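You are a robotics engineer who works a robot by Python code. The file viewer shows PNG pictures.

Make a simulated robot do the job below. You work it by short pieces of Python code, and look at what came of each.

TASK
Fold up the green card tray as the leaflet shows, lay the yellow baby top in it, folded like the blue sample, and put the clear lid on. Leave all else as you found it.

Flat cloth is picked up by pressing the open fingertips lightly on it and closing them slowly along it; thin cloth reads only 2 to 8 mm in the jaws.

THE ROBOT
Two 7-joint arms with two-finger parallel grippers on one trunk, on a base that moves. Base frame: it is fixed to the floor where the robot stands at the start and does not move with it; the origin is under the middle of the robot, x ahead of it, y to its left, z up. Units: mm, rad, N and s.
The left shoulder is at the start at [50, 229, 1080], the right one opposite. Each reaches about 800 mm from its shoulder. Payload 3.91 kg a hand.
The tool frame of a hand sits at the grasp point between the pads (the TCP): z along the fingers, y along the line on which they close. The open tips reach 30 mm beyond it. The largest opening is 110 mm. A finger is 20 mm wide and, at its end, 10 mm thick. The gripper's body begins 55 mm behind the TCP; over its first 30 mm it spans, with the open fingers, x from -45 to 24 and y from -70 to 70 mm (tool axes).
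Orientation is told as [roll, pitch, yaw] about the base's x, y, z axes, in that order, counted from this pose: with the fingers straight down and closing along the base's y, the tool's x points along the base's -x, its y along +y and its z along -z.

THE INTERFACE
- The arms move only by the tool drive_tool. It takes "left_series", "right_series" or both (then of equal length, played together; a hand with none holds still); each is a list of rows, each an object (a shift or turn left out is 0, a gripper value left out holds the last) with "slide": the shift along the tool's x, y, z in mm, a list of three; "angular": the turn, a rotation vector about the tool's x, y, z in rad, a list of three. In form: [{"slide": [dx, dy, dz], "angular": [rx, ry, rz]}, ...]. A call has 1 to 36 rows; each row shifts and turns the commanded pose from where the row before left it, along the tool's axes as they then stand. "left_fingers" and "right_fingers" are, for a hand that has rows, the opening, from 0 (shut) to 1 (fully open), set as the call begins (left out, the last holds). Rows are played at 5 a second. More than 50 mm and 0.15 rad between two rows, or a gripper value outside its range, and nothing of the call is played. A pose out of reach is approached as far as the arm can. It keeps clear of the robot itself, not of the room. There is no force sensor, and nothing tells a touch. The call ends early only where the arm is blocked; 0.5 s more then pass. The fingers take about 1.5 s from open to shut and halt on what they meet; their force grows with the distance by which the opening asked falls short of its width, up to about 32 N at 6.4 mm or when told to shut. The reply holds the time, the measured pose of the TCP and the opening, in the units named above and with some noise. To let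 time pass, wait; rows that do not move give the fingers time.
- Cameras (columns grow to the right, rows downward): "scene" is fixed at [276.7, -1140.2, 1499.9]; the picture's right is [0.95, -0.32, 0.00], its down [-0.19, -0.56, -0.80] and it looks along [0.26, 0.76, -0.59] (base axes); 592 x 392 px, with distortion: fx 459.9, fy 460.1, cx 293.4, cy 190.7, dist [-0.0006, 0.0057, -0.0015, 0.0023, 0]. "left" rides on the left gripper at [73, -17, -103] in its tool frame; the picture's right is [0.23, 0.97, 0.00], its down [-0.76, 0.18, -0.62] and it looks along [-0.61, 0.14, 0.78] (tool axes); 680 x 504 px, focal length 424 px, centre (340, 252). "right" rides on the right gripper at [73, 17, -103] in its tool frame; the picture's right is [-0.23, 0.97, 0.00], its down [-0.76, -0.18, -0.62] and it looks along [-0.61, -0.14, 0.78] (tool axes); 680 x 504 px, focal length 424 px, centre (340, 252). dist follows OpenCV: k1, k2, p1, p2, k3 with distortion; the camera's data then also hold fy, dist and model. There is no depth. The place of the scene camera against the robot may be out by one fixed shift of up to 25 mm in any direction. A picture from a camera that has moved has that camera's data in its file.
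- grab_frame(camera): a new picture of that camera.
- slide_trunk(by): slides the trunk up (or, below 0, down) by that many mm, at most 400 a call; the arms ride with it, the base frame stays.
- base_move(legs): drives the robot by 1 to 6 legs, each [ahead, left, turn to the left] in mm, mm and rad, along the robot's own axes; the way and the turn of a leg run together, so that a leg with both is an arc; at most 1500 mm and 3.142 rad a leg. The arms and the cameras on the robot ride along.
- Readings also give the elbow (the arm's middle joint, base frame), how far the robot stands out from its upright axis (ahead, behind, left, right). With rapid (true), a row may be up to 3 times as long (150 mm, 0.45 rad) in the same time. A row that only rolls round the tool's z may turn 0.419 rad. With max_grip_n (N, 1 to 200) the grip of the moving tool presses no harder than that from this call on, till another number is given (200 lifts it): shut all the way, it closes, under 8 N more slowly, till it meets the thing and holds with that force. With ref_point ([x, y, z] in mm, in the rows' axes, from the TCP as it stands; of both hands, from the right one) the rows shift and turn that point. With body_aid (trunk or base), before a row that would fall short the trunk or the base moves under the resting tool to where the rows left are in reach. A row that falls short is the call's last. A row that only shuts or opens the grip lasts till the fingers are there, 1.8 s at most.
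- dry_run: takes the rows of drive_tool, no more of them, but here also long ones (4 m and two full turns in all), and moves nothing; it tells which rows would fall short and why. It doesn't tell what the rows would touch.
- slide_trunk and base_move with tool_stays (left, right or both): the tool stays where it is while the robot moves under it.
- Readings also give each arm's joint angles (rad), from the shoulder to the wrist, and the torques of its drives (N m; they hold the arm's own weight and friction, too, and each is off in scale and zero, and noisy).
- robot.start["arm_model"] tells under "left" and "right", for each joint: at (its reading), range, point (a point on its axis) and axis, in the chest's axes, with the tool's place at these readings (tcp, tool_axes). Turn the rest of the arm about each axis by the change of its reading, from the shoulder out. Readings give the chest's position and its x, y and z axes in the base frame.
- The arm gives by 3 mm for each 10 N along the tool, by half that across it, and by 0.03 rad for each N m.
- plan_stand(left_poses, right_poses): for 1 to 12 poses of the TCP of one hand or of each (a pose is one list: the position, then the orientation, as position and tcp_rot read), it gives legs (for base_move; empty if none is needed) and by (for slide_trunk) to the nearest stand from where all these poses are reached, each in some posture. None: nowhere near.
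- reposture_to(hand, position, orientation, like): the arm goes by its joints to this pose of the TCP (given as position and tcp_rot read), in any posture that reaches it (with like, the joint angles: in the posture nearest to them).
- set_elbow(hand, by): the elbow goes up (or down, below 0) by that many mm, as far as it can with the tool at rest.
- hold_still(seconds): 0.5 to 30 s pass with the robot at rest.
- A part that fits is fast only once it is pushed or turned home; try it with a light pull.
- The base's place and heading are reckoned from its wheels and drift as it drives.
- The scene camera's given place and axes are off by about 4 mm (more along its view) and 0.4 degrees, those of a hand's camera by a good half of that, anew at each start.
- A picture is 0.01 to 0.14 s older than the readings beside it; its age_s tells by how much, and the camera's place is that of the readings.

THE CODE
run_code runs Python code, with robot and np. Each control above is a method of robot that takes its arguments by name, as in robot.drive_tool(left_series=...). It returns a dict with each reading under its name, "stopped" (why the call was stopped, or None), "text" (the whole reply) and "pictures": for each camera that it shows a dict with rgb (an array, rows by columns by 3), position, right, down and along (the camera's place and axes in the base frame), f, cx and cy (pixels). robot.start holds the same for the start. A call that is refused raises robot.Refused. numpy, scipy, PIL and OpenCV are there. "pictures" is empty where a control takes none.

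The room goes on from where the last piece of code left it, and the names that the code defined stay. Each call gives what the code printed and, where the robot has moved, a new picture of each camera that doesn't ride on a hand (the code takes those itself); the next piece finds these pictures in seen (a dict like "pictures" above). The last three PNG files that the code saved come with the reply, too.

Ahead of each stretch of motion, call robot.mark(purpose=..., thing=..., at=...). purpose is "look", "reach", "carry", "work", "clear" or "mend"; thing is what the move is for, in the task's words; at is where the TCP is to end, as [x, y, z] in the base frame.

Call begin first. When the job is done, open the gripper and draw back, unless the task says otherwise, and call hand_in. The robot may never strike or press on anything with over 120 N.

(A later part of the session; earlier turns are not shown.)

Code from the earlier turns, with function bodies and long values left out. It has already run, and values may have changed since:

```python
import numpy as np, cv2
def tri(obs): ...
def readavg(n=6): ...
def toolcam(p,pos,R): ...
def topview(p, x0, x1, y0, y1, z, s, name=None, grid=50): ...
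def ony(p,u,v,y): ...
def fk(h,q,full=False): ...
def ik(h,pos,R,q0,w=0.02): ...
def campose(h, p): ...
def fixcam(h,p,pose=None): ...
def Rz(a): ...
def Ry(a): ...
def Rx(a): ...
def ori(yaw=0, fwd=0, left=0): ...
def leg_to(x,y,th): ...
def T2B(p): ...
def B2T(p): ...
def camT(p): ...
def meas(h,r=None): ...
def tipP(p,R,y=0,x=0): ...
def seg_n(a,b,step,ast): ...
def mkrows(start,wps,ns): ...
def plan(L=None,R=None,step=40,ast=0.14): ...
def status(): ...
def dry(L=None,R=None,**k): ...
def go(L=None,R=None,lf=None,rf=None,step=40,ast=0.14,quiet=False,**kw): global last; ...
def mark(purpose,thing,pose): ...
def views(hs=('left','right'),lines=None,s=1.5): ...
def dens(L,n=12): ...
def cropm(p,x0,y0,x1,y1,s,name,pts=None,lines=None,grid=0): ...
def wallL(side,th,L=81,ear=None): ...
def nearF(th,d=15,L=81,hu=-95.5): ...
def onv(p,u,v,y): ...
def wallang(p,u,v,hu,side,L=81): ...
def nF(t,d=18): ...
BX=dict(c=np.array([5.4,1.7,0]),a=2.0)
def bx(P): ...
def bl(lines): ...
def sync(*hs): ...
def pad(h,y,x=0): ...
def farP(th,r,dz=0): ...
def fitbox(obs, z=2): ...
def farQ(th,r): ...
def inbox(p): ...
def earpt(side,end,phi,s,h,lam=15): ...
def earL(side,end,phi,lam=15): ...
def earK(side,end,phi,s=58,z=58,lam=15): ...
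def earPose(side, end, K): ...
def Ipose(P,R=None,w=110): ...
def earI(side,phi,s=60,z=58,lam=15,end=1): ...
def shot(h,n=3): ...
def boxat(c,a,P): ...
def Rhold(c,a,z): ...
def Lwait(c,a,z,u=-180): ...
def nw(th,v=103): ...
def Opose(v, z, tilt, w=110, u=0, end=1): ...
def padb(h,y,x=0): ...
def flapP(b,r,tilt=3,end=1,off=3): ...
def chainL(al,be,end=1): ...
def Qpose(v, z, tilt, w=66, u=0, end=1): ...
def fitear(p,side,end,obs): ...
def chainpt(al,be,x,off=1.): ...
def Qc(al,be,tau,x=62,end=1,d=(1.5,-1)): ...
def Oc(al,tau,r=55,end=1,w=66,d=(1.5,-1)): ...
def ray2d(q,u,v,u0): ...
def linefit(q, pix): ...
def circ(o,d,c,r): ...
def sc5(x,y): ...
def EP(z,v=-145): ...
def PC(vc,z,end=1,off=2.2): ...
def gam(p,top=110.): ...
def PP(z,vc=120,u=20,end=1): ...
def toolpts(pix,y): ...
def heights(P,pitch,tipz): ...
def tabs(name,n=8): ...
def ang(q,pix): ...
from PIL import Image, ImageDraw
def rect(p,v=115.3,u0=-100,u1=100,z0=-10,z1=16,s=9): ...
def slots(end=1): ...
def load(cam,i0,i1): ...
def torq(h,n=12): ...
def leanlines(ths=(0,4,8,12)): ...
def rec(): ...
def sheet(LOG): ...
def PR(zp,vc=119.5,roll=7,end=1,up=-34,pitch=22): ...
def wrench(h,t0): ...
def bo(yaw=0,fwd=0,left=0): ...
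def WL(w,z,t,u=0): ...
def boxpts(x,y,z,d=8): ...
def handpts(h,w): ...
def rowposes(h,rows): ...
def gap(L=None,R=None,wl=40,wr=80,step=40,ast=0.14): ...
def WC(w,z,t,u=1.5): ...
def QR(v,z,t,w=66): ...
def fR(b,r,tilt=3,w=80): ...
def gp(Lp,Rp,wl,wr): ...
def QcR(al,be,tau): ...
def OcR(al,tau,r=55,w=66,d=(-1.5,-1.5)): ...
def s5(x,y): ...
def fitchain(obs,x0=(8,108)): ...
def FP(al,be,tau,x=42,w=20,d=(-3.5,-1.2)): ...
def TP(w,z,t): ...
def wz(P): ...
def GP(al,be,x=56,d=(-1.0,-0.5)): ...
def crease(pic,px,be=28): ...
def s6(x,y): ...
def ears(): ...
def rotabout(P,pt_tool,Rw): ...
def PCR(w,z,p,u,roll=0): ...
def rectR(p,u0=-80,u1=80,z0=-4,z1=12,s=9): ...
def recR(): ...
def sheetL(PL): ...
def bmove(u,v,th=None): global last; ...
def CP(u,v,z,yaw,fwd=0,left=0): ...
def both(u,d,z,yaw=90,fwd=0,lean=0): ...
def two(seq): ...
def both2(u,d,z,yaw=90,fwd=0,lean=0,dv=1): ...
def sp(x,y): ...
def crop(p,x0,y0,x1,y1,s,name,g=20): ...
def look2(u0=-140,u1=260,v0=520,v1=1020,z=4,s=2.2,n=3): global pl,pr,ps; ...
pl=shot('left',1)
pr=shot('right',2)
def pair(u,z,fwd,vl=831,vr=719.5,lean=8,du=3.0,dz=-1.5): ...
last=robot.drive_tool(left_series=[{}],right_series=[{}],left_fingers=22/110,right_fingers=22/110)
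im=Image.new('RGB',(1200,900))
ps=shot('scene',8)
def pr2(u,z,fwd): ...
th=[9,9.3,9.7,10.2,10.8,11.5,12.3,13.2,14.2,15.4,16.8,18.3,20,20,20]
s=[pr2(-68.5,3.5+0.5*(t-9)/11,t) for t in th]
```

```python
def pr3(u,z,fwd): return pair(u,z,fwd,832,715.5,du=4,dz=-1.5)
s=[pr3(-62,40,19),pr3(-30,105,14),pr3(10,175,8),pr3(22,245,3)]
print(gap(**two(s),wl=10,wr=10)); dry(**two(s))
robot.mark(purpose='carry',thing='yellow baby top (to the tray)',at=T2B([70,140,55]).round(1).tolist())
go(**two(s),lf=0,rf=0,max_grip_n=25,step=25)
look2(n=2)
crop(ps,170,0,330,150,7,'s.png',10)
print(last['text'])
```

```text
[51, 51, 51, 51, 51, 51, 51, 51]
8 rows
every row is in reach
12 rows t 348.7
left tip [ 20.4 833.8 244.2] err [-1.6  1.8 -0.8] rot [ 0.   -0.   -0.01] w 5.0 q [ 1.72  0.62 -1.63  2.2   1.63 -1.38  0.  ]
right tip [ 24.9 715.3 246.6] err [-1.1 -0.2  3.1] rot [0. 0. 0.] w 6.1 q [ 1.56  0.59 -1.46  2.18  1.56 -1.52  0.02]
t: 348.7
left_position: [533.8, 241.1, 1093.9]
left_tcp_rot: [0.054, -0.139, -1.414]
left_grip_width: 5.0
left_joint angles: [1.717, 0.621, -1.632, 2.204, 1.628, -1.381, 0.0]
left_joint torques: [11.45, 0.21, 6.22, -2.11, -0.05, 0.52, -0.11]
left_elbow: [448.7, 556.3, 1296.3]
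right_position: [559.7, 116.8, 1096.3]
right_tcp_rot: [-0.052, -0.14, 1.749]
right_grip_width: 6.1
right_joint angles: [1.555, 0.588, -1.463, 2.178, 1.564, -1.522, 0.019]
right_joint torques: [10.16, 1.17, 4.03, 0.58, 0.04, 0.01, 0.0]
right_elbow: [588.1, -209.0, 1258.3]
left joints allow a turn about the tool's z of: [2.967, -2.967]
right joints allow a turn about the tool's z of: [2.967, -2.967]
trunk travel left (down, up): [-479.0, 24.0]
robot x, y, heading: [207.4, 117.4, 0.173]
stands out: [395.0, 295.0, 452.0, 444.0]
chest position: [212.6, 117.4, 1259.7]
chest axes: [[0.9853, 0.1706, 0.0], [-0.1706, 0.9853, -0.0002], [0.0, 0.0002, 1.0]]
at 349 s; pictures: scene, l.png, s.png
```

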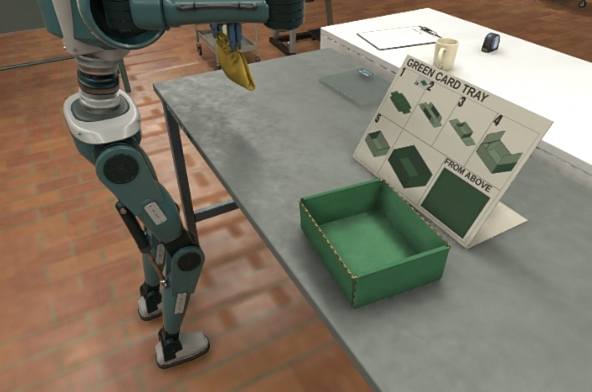

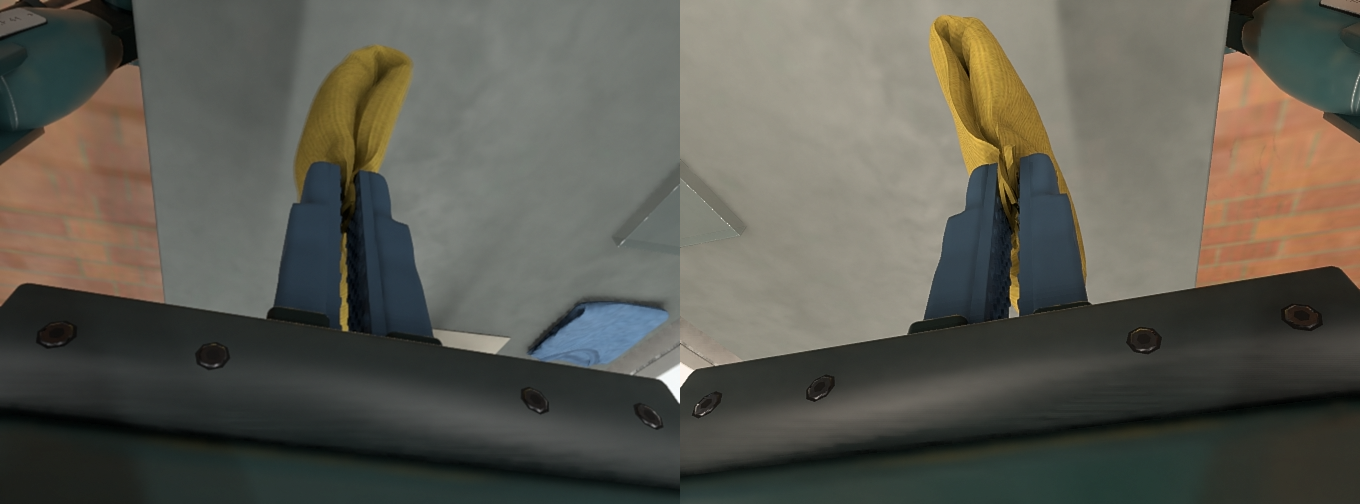

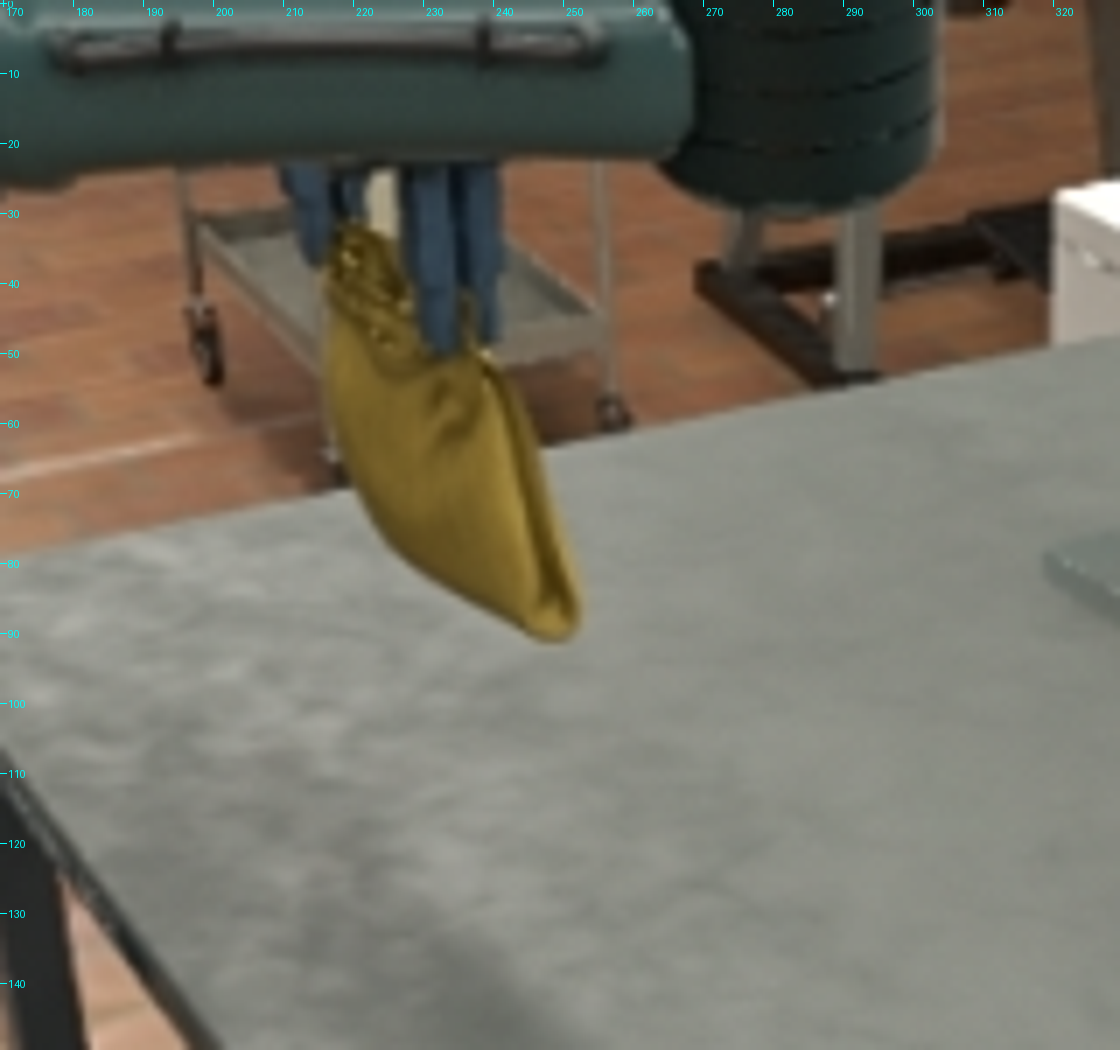

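```python
X,r=tri([(pr,262,18),(ps,249.5,90)]); print(X.round(0),r)
X2,r=tri([(pl,385,48),(ps,227,78)]); print(X2.round(0),r)
assert X[2]>100
bmove(-324,84)
status()
look2(n=3)
Image.fromarray(ps['rgb']).resize((1184,784),Image.LANCZOS).save('s.png')
a=topview(pl,-120,180,-80,250,84,2.2,None,25); b=topview(pr,-120,180,-80,250,84,2.2,None,25)
im=Image.new('RGB',(a.width*2,a.height)); im.paste(a,(0,0)); im.paste(b,(a.width,0)); im.save('t.png')
```

```text
[ 53. 696. 124.] [np.float64(7.1702644205332025), np.float64(7.170264420533273)]
[ 40. 839. 113.] [np.float64(7.3772563953779144), np.float64(7.377256395377884)]
None [326.6, -567.8, 0.154] [-322.3   75.9    0. ]
left tip [ 19.6 131.8 246. ] err [-1.5  1.8 -0.8] rot [ 0.   -0.   -0.01] w 5.0 q [ 1.72  0.62 -1.63  2.2   1.63 -1.38  0.  ]
right tip [ 20.3  14.2 246.4] err [-1.1 -0.2  3.1] rot [0. 0. 0.] w 6.1 q [ 1.55  0.59 -1.46  2.18  1.56 -1.52  0.02]
at 356 s; pictures: scene, l.png, s.png, t.png
```

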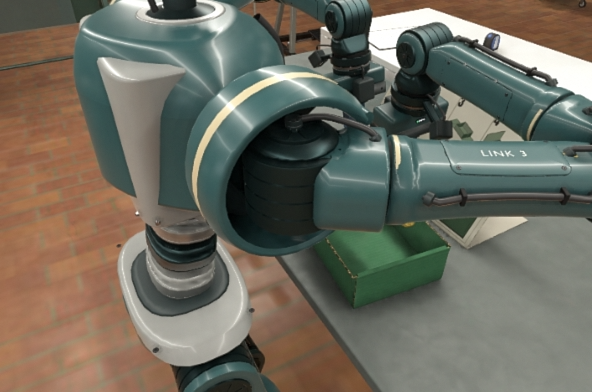

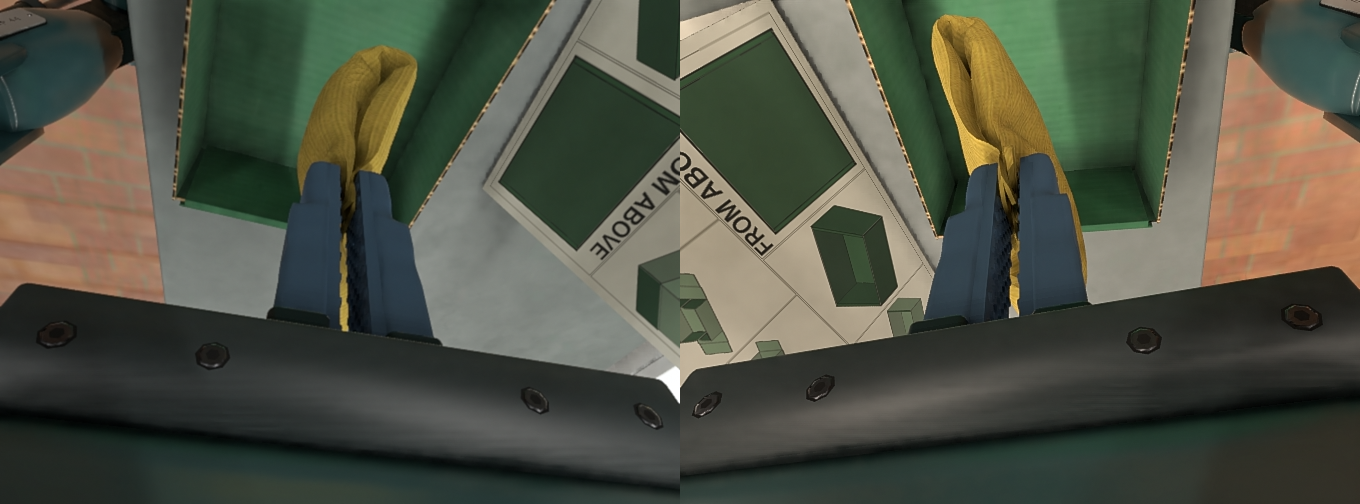

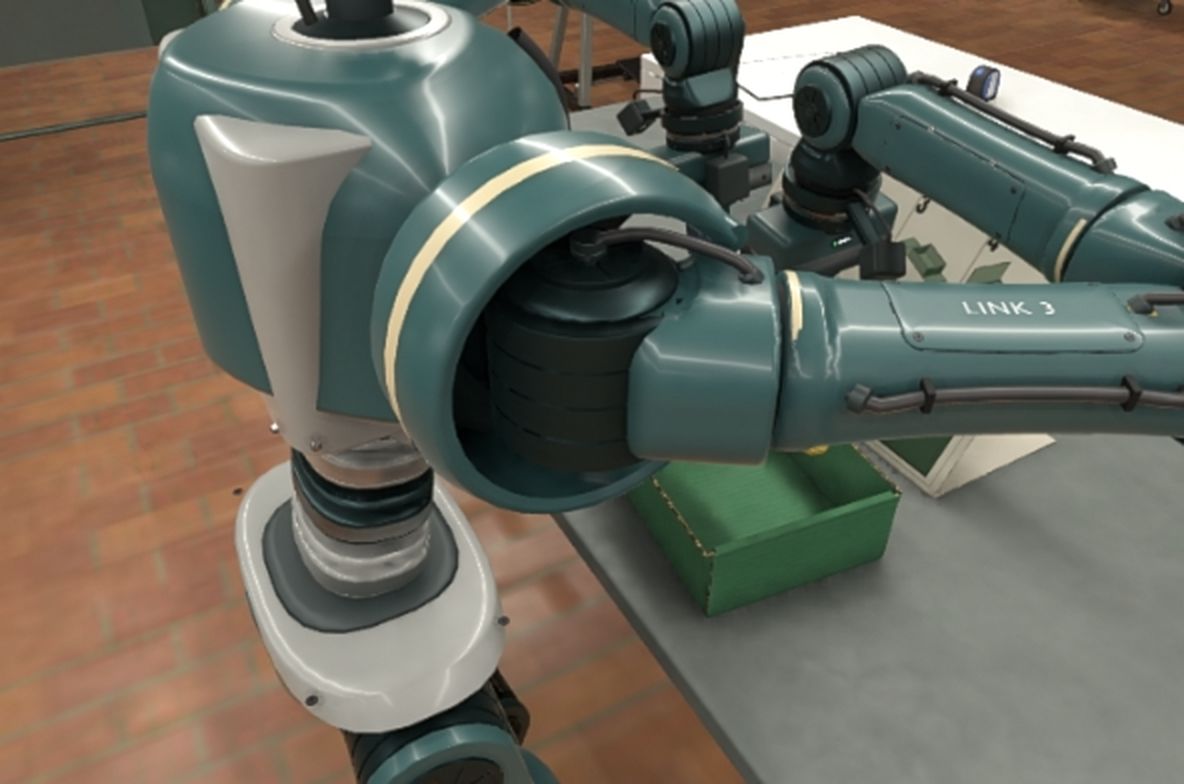

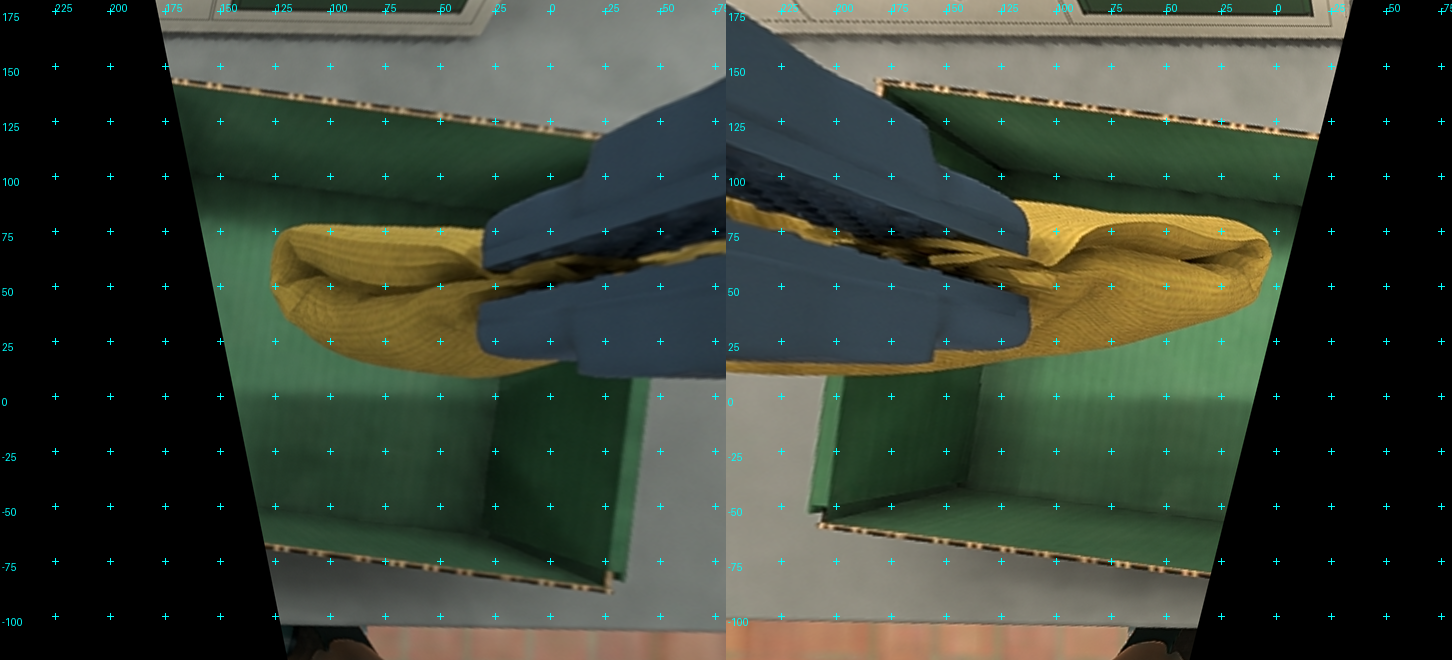

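```python
BX['c']=np.array([28,77,0.]); BX['a']=-7.2
def TP(bu,bv,z,yaw,fwd=0,left=0): return tipP(bx([bu,bv,z]),Rz(BX['a'])@ori(yaw,fwd,left))
def tp(bu,z,fwd,d=58,lean=8,bv=0): return TP(bu,bv+d,z,-90,fwd,-lean),TP(bu+3,bv-d,z-1.5,90,fwd,lean)
s=[tp(-35,215,-8),tp(-56,150,-17)]
s2=[tp(-45,128,-19),tp(-5,104,-21),tp(28,64,-22),tp(43,26,-20)]
print(gap(**two(s+s2),wl=6,wr=6)); dry(**two(s+s2))
mark('carry','yellow baby top (into the tray)',s2[-1][0])
go(**two(s),step=22)
look2(n=3)
crop(ps,280,150,480,320,6,'s.png',20)
```

```text
[50, 50, 50, 50, 50, 50, 50, 50, 50, 50, 50]
11 rows
every row is in reach
6 rows t 358.7
left tip [-19.9 142.8 149.2] err [ 0.2  1.4 -0.7] rot [-0.01 -0.01 -0.  ] w 5.0 q [ 1.48  0.6  -1.75  2.04  1.72 -1.33 -0.27]
right tip [-31.9  27.7 151.4] err [-0.1  1.7  2.9] rot [-0.  0. -0.] w 6.0 q [ 1.31  0.56 -1.56  2.07  1.6  -1.41  0.04]
at 359 s; pictures: scene, l.png, s.png
```

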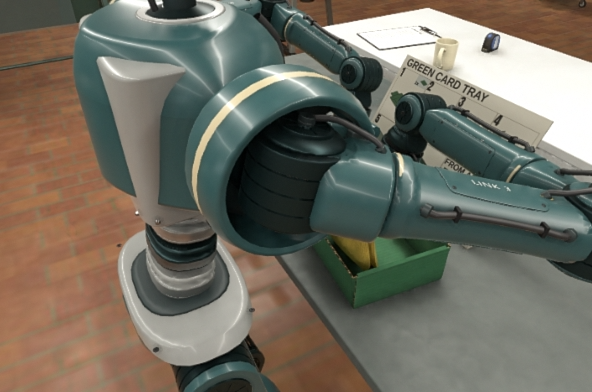

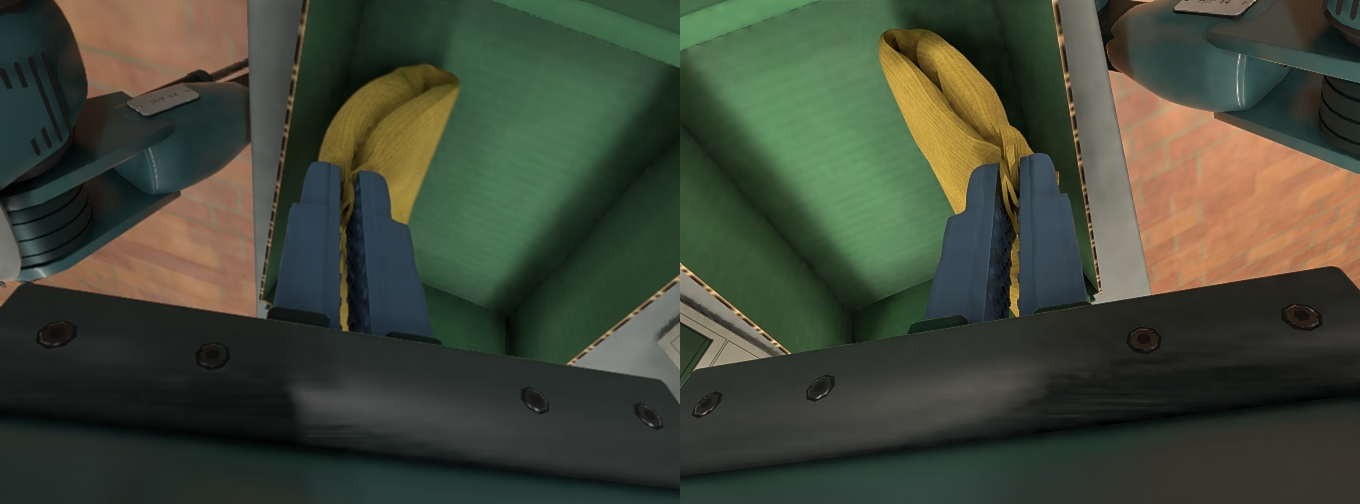

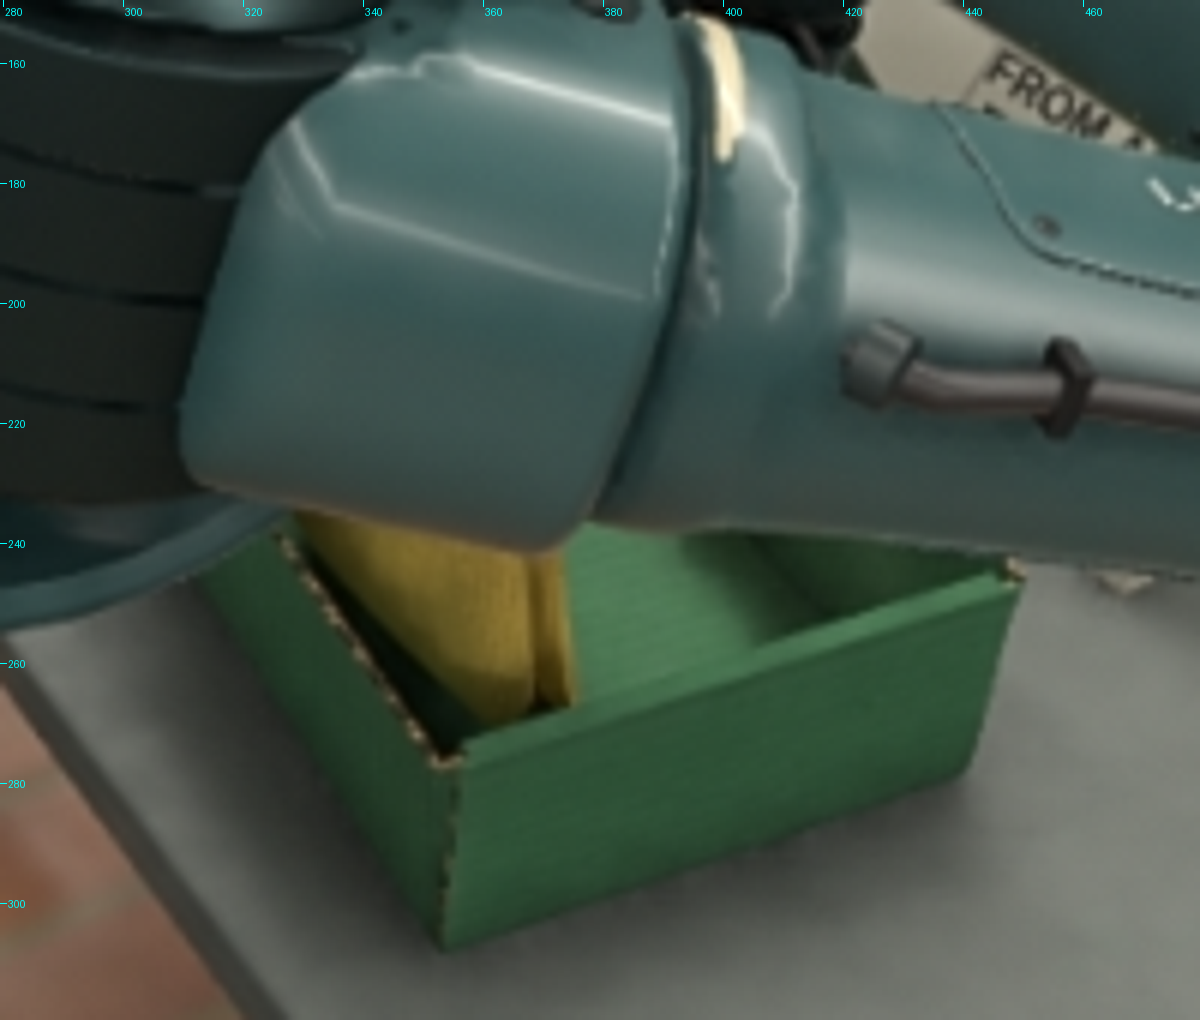

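```python
def tobox(P): return (np.array(P)-BX['c'])@Rz(BX['a'])
def boxview(p,z,s=3,r=(-130,130,-150,150),grid=25):
    q=dict(p); Rb=Rz(BX['a'])
    q['position']=tobox(p['position'])
    for k in ('right','down','along'): q[k]=np.array(p[k])@Rb
    return topview(q,r[0],r[1],r[2],r[3],z,s,None,grid)
def side(a,b,name):
    im=Image.new('RGB',(a.width+b.width,max(a.height,b.height))); im.paste(a,(0,0)); im.paste(b,(a.width,0)); im.save(name)
side(boxview(pl,24,2.3),boxview(pr,24,2.3),'t.png')
side(boxview(pl,3,2.3),boxview(pr,3,2.3),'s.png')
```

```text
at 359 s; pictures: t.png, s.png
```

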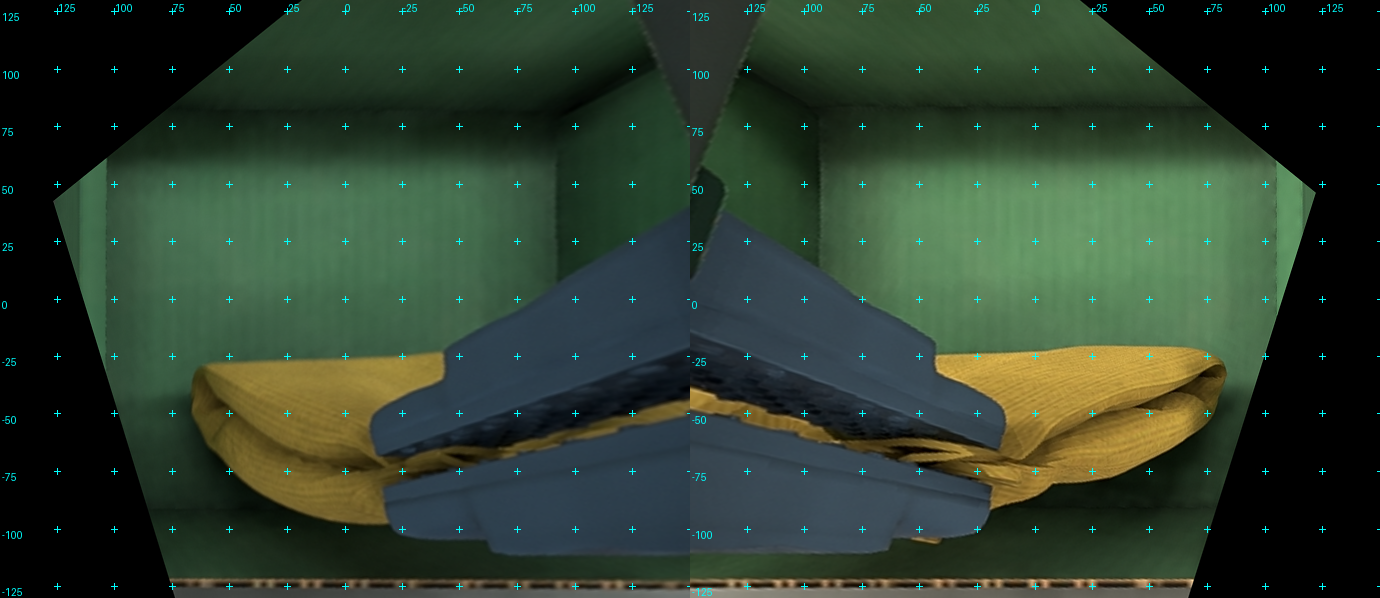

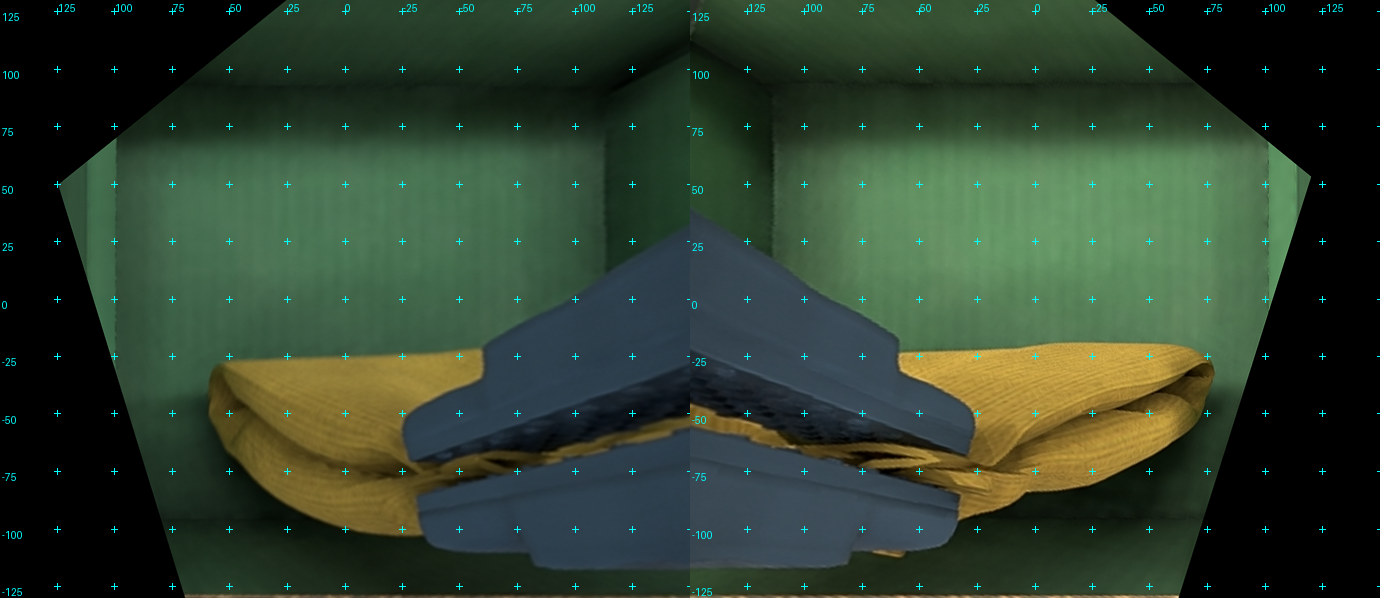

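```python
s=[tp(-68,140,-28,bv=5),tp(-58,131,-30,bv=5),tp(-28,127,-31,bv=5),tp(6,110,-31,bv=5),tp(34,80,-28,bv=4)]
s2=[tp(43,52,-24,bv=3),tp(43,27,-19,bv=3)]
print(gap(**two(s+s2),wl=6,wr=6)); dry(**two(s+s2))
go(**two(s),step=18)
look2(n=3)
side(boxview(pl,14,2.3),boxview(pr,14,2.3),'t.png')
crop(ps,280,150,480,320,6,'s.png',20)
```

```text
[50, 50, 50, 50, 50, 50, 50, 50]
8 rows
every row is in reach
11 rows t 361.9
left tip [ 67.2 133.4  80.8] err [-2.3 -0.8  0.8] rot [-0. -0. -0.] w 5.1 q [ 1.33  0.38 -1.75  1.38  1.87 -1.46 -0.69]
right tip [56.5 15.7 82. ] err [-1.4 -3.1  3.5] rot [0.   0.   0.01] w 6.0 q [ 1.2   0.44 -1.56  1.47  1.75 -1.47 -0.44]
at 362 s; pictures: scene, l.png, t.png, s.png
```

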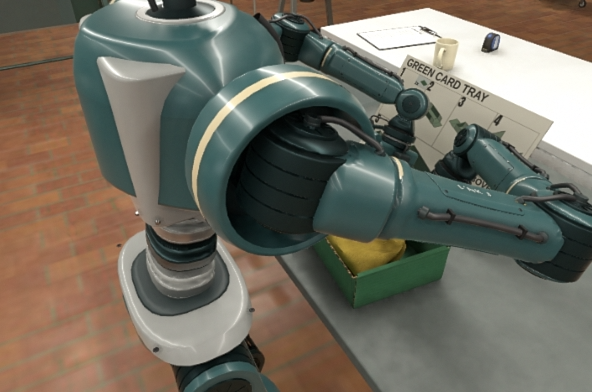

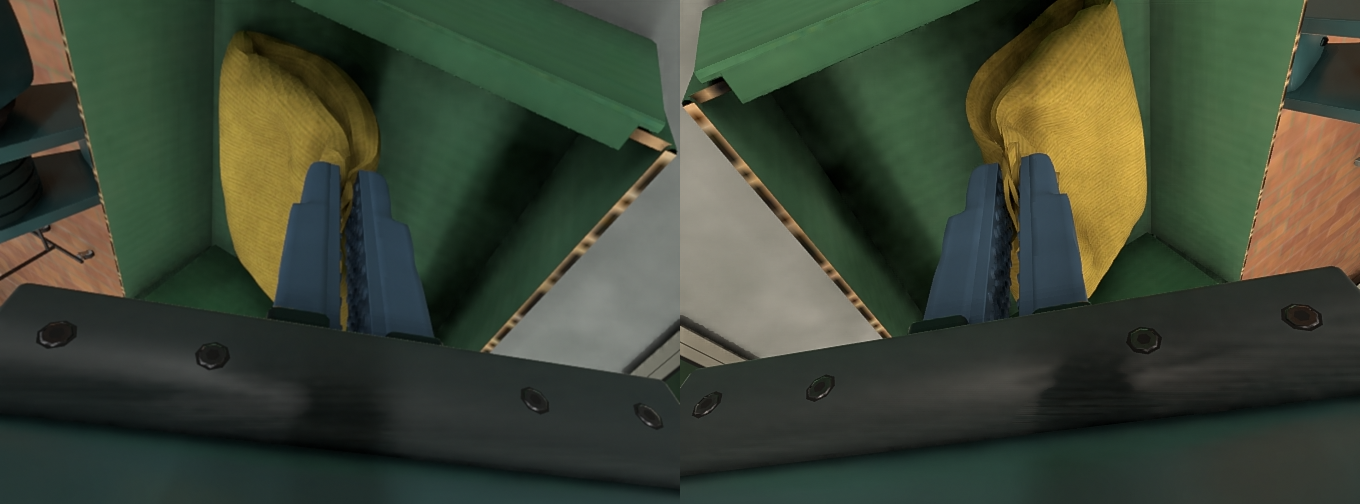

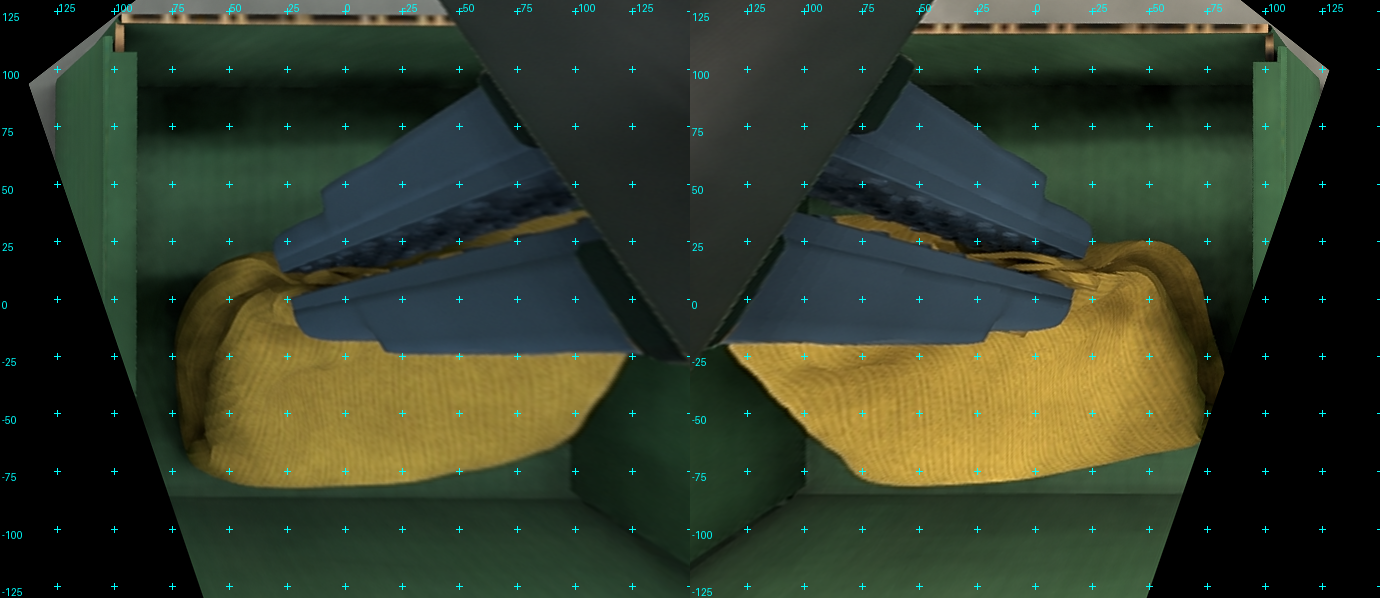

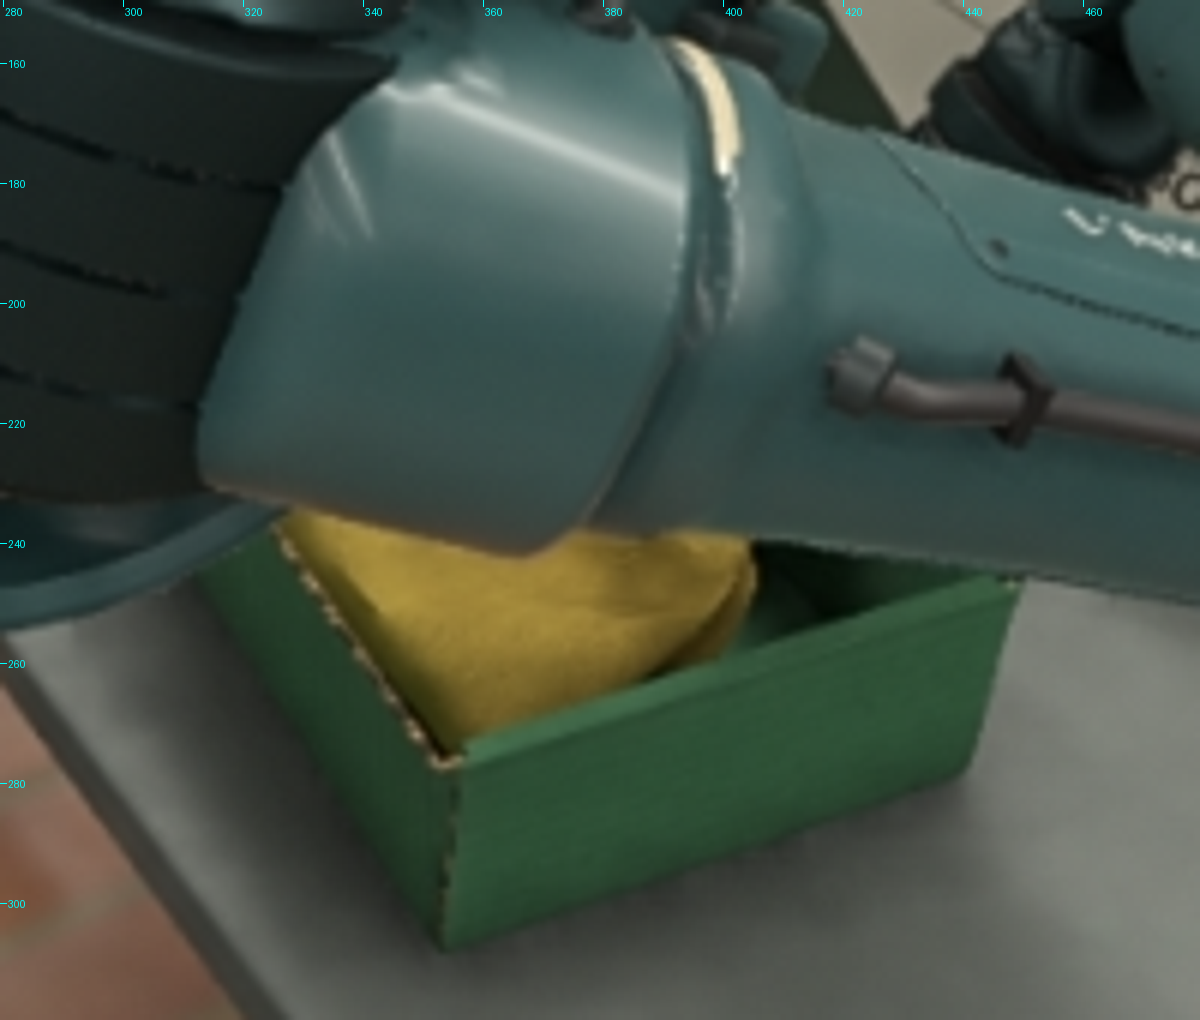

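```python
s2=[tp(45,52,-24,bv=5),tp(46,25,-19,bv=5)]
go(**two(s2),step=15)
look2(n=3)
side(boxview(pl,14,2.3),boxview(pr,14,2.3),'t.png')
crop(ps,280,150,480,320,6,'s.png',20)
```

```text
4 rows t 363.1
left tip [ 79.9 134.2  26.9] err [-1.7  0.4  1.9] rot [ 0. -0. -0.] w 5.1 q [ 1.28  0.38 -1.81  1.4   1.71 -1.28 -0.69]
right tip [68.5 17.1 26.8] err [-1.4 -1.2  3.2] rot [ 0.    0.01 -0.  ] w 6.0 q [ 1.16  0.42 -1.65  1.47  1.58 -1.3  -0.43]
at 363 s; pictures: scene, l.png, t.png, s.png
```

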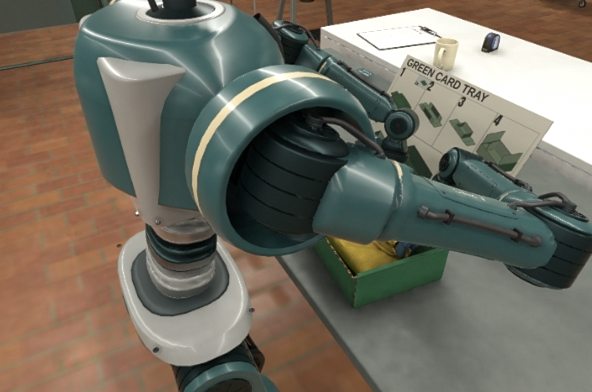

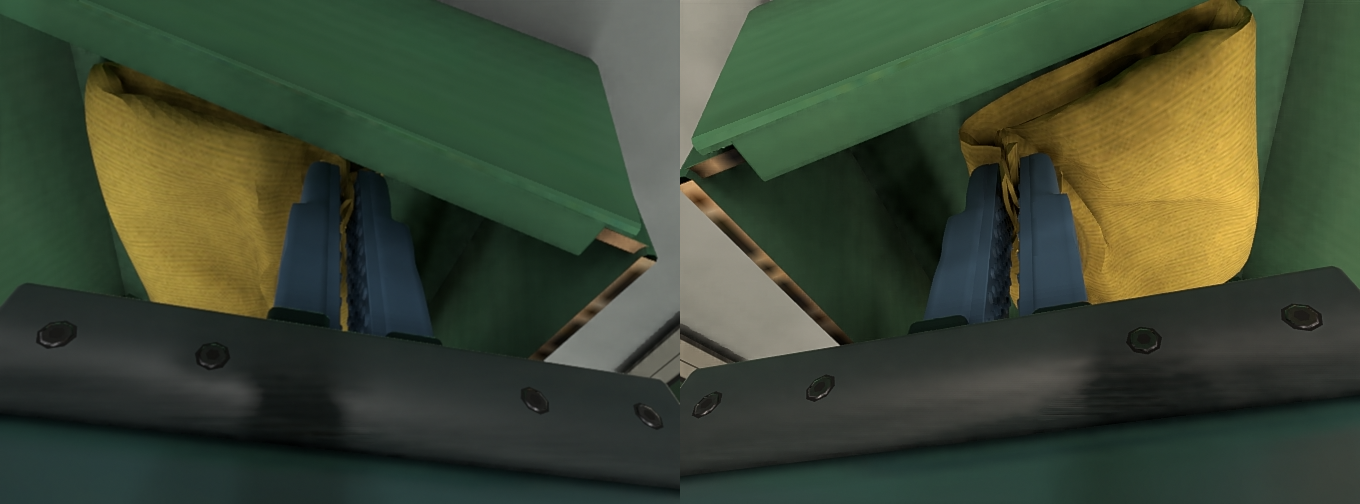

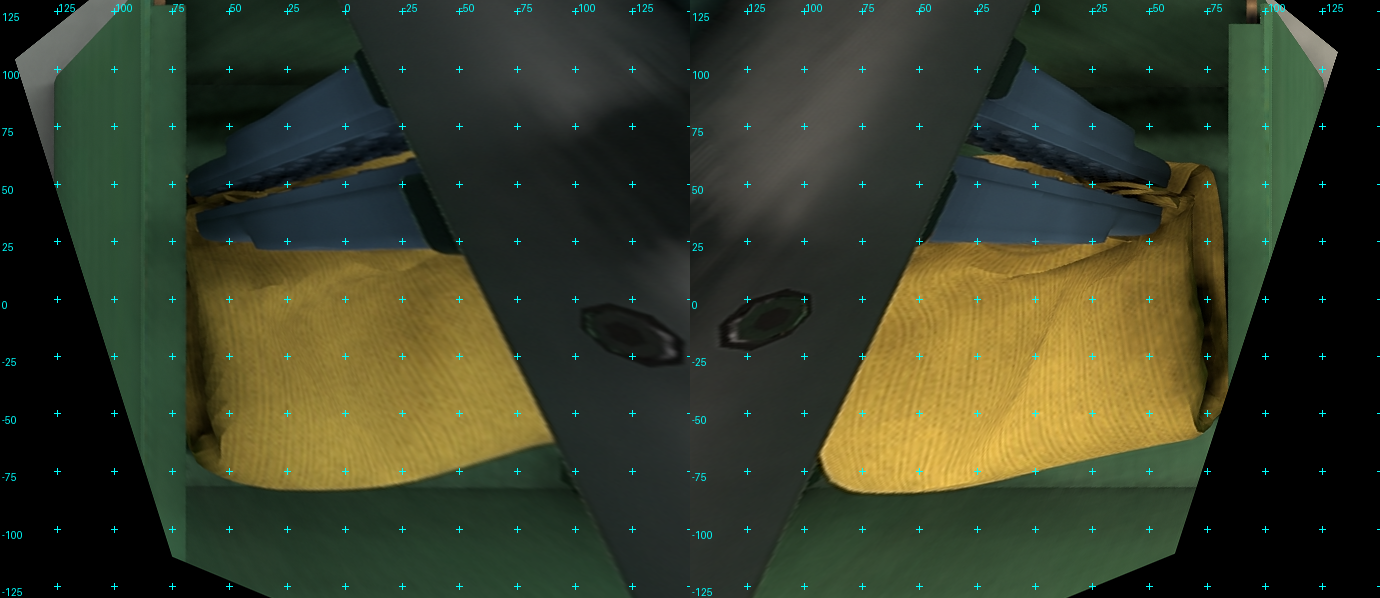

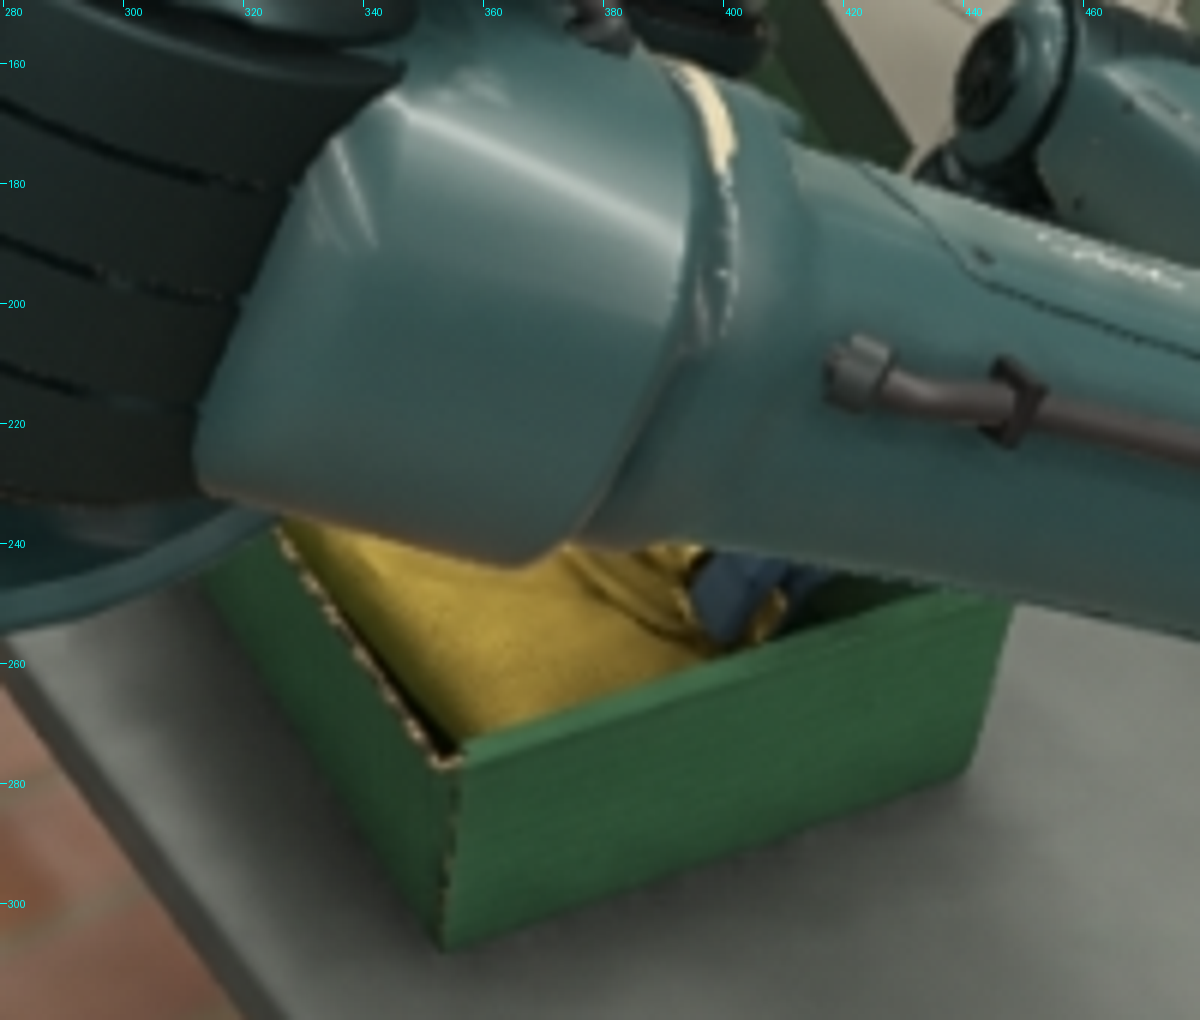

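```python
go(**two([tp(37,23,-15,bv=6)]),step=8,quiet=True)
s=[tp(47,28,-3,bv=6),tp(58,42,6,bv=6),tp(60,90,6,bv=6),tp(40,160,4,d=70,bv=3)]
print(gap(**two(s),wl=22,wr=22))
mark('clear','yellow baby top',s[-1][0])
last=robot.drive_tool(left_series=[{}],right_series=[{}],left_fingers=22/110,right_fingers=22/110)
go(**two(s),step=22)
look2(n=3)
side(boxview(pl,18,2.3),boxview(pr,18,2.3),'t.png')
crop(ps,280,150,480,320,6,'s.png',20)
```

```text
[50, 50, 50, 50, 50, 50, 62, 74]
11 rows t 367.3
left tip [ 77.8 145.4 158.5] err [ 0.8  0.9 -1.5] rot [ 0. -0. -0.] w 22.2 q [ 1.57  0.62 -1.78  2.    1.45 -1.23 -0.3 ]
right tip [ 62.6   2.6 162.9] err [ 0.4 -2.6  4.4] rot [ 0.  0. -0.] w 21.9 q [ 1.42  0.61 -1.6   2.05  1.33 -1.38 -0.  ]
at 367 s; pictures: scene, l.png, t.png, s.png
```

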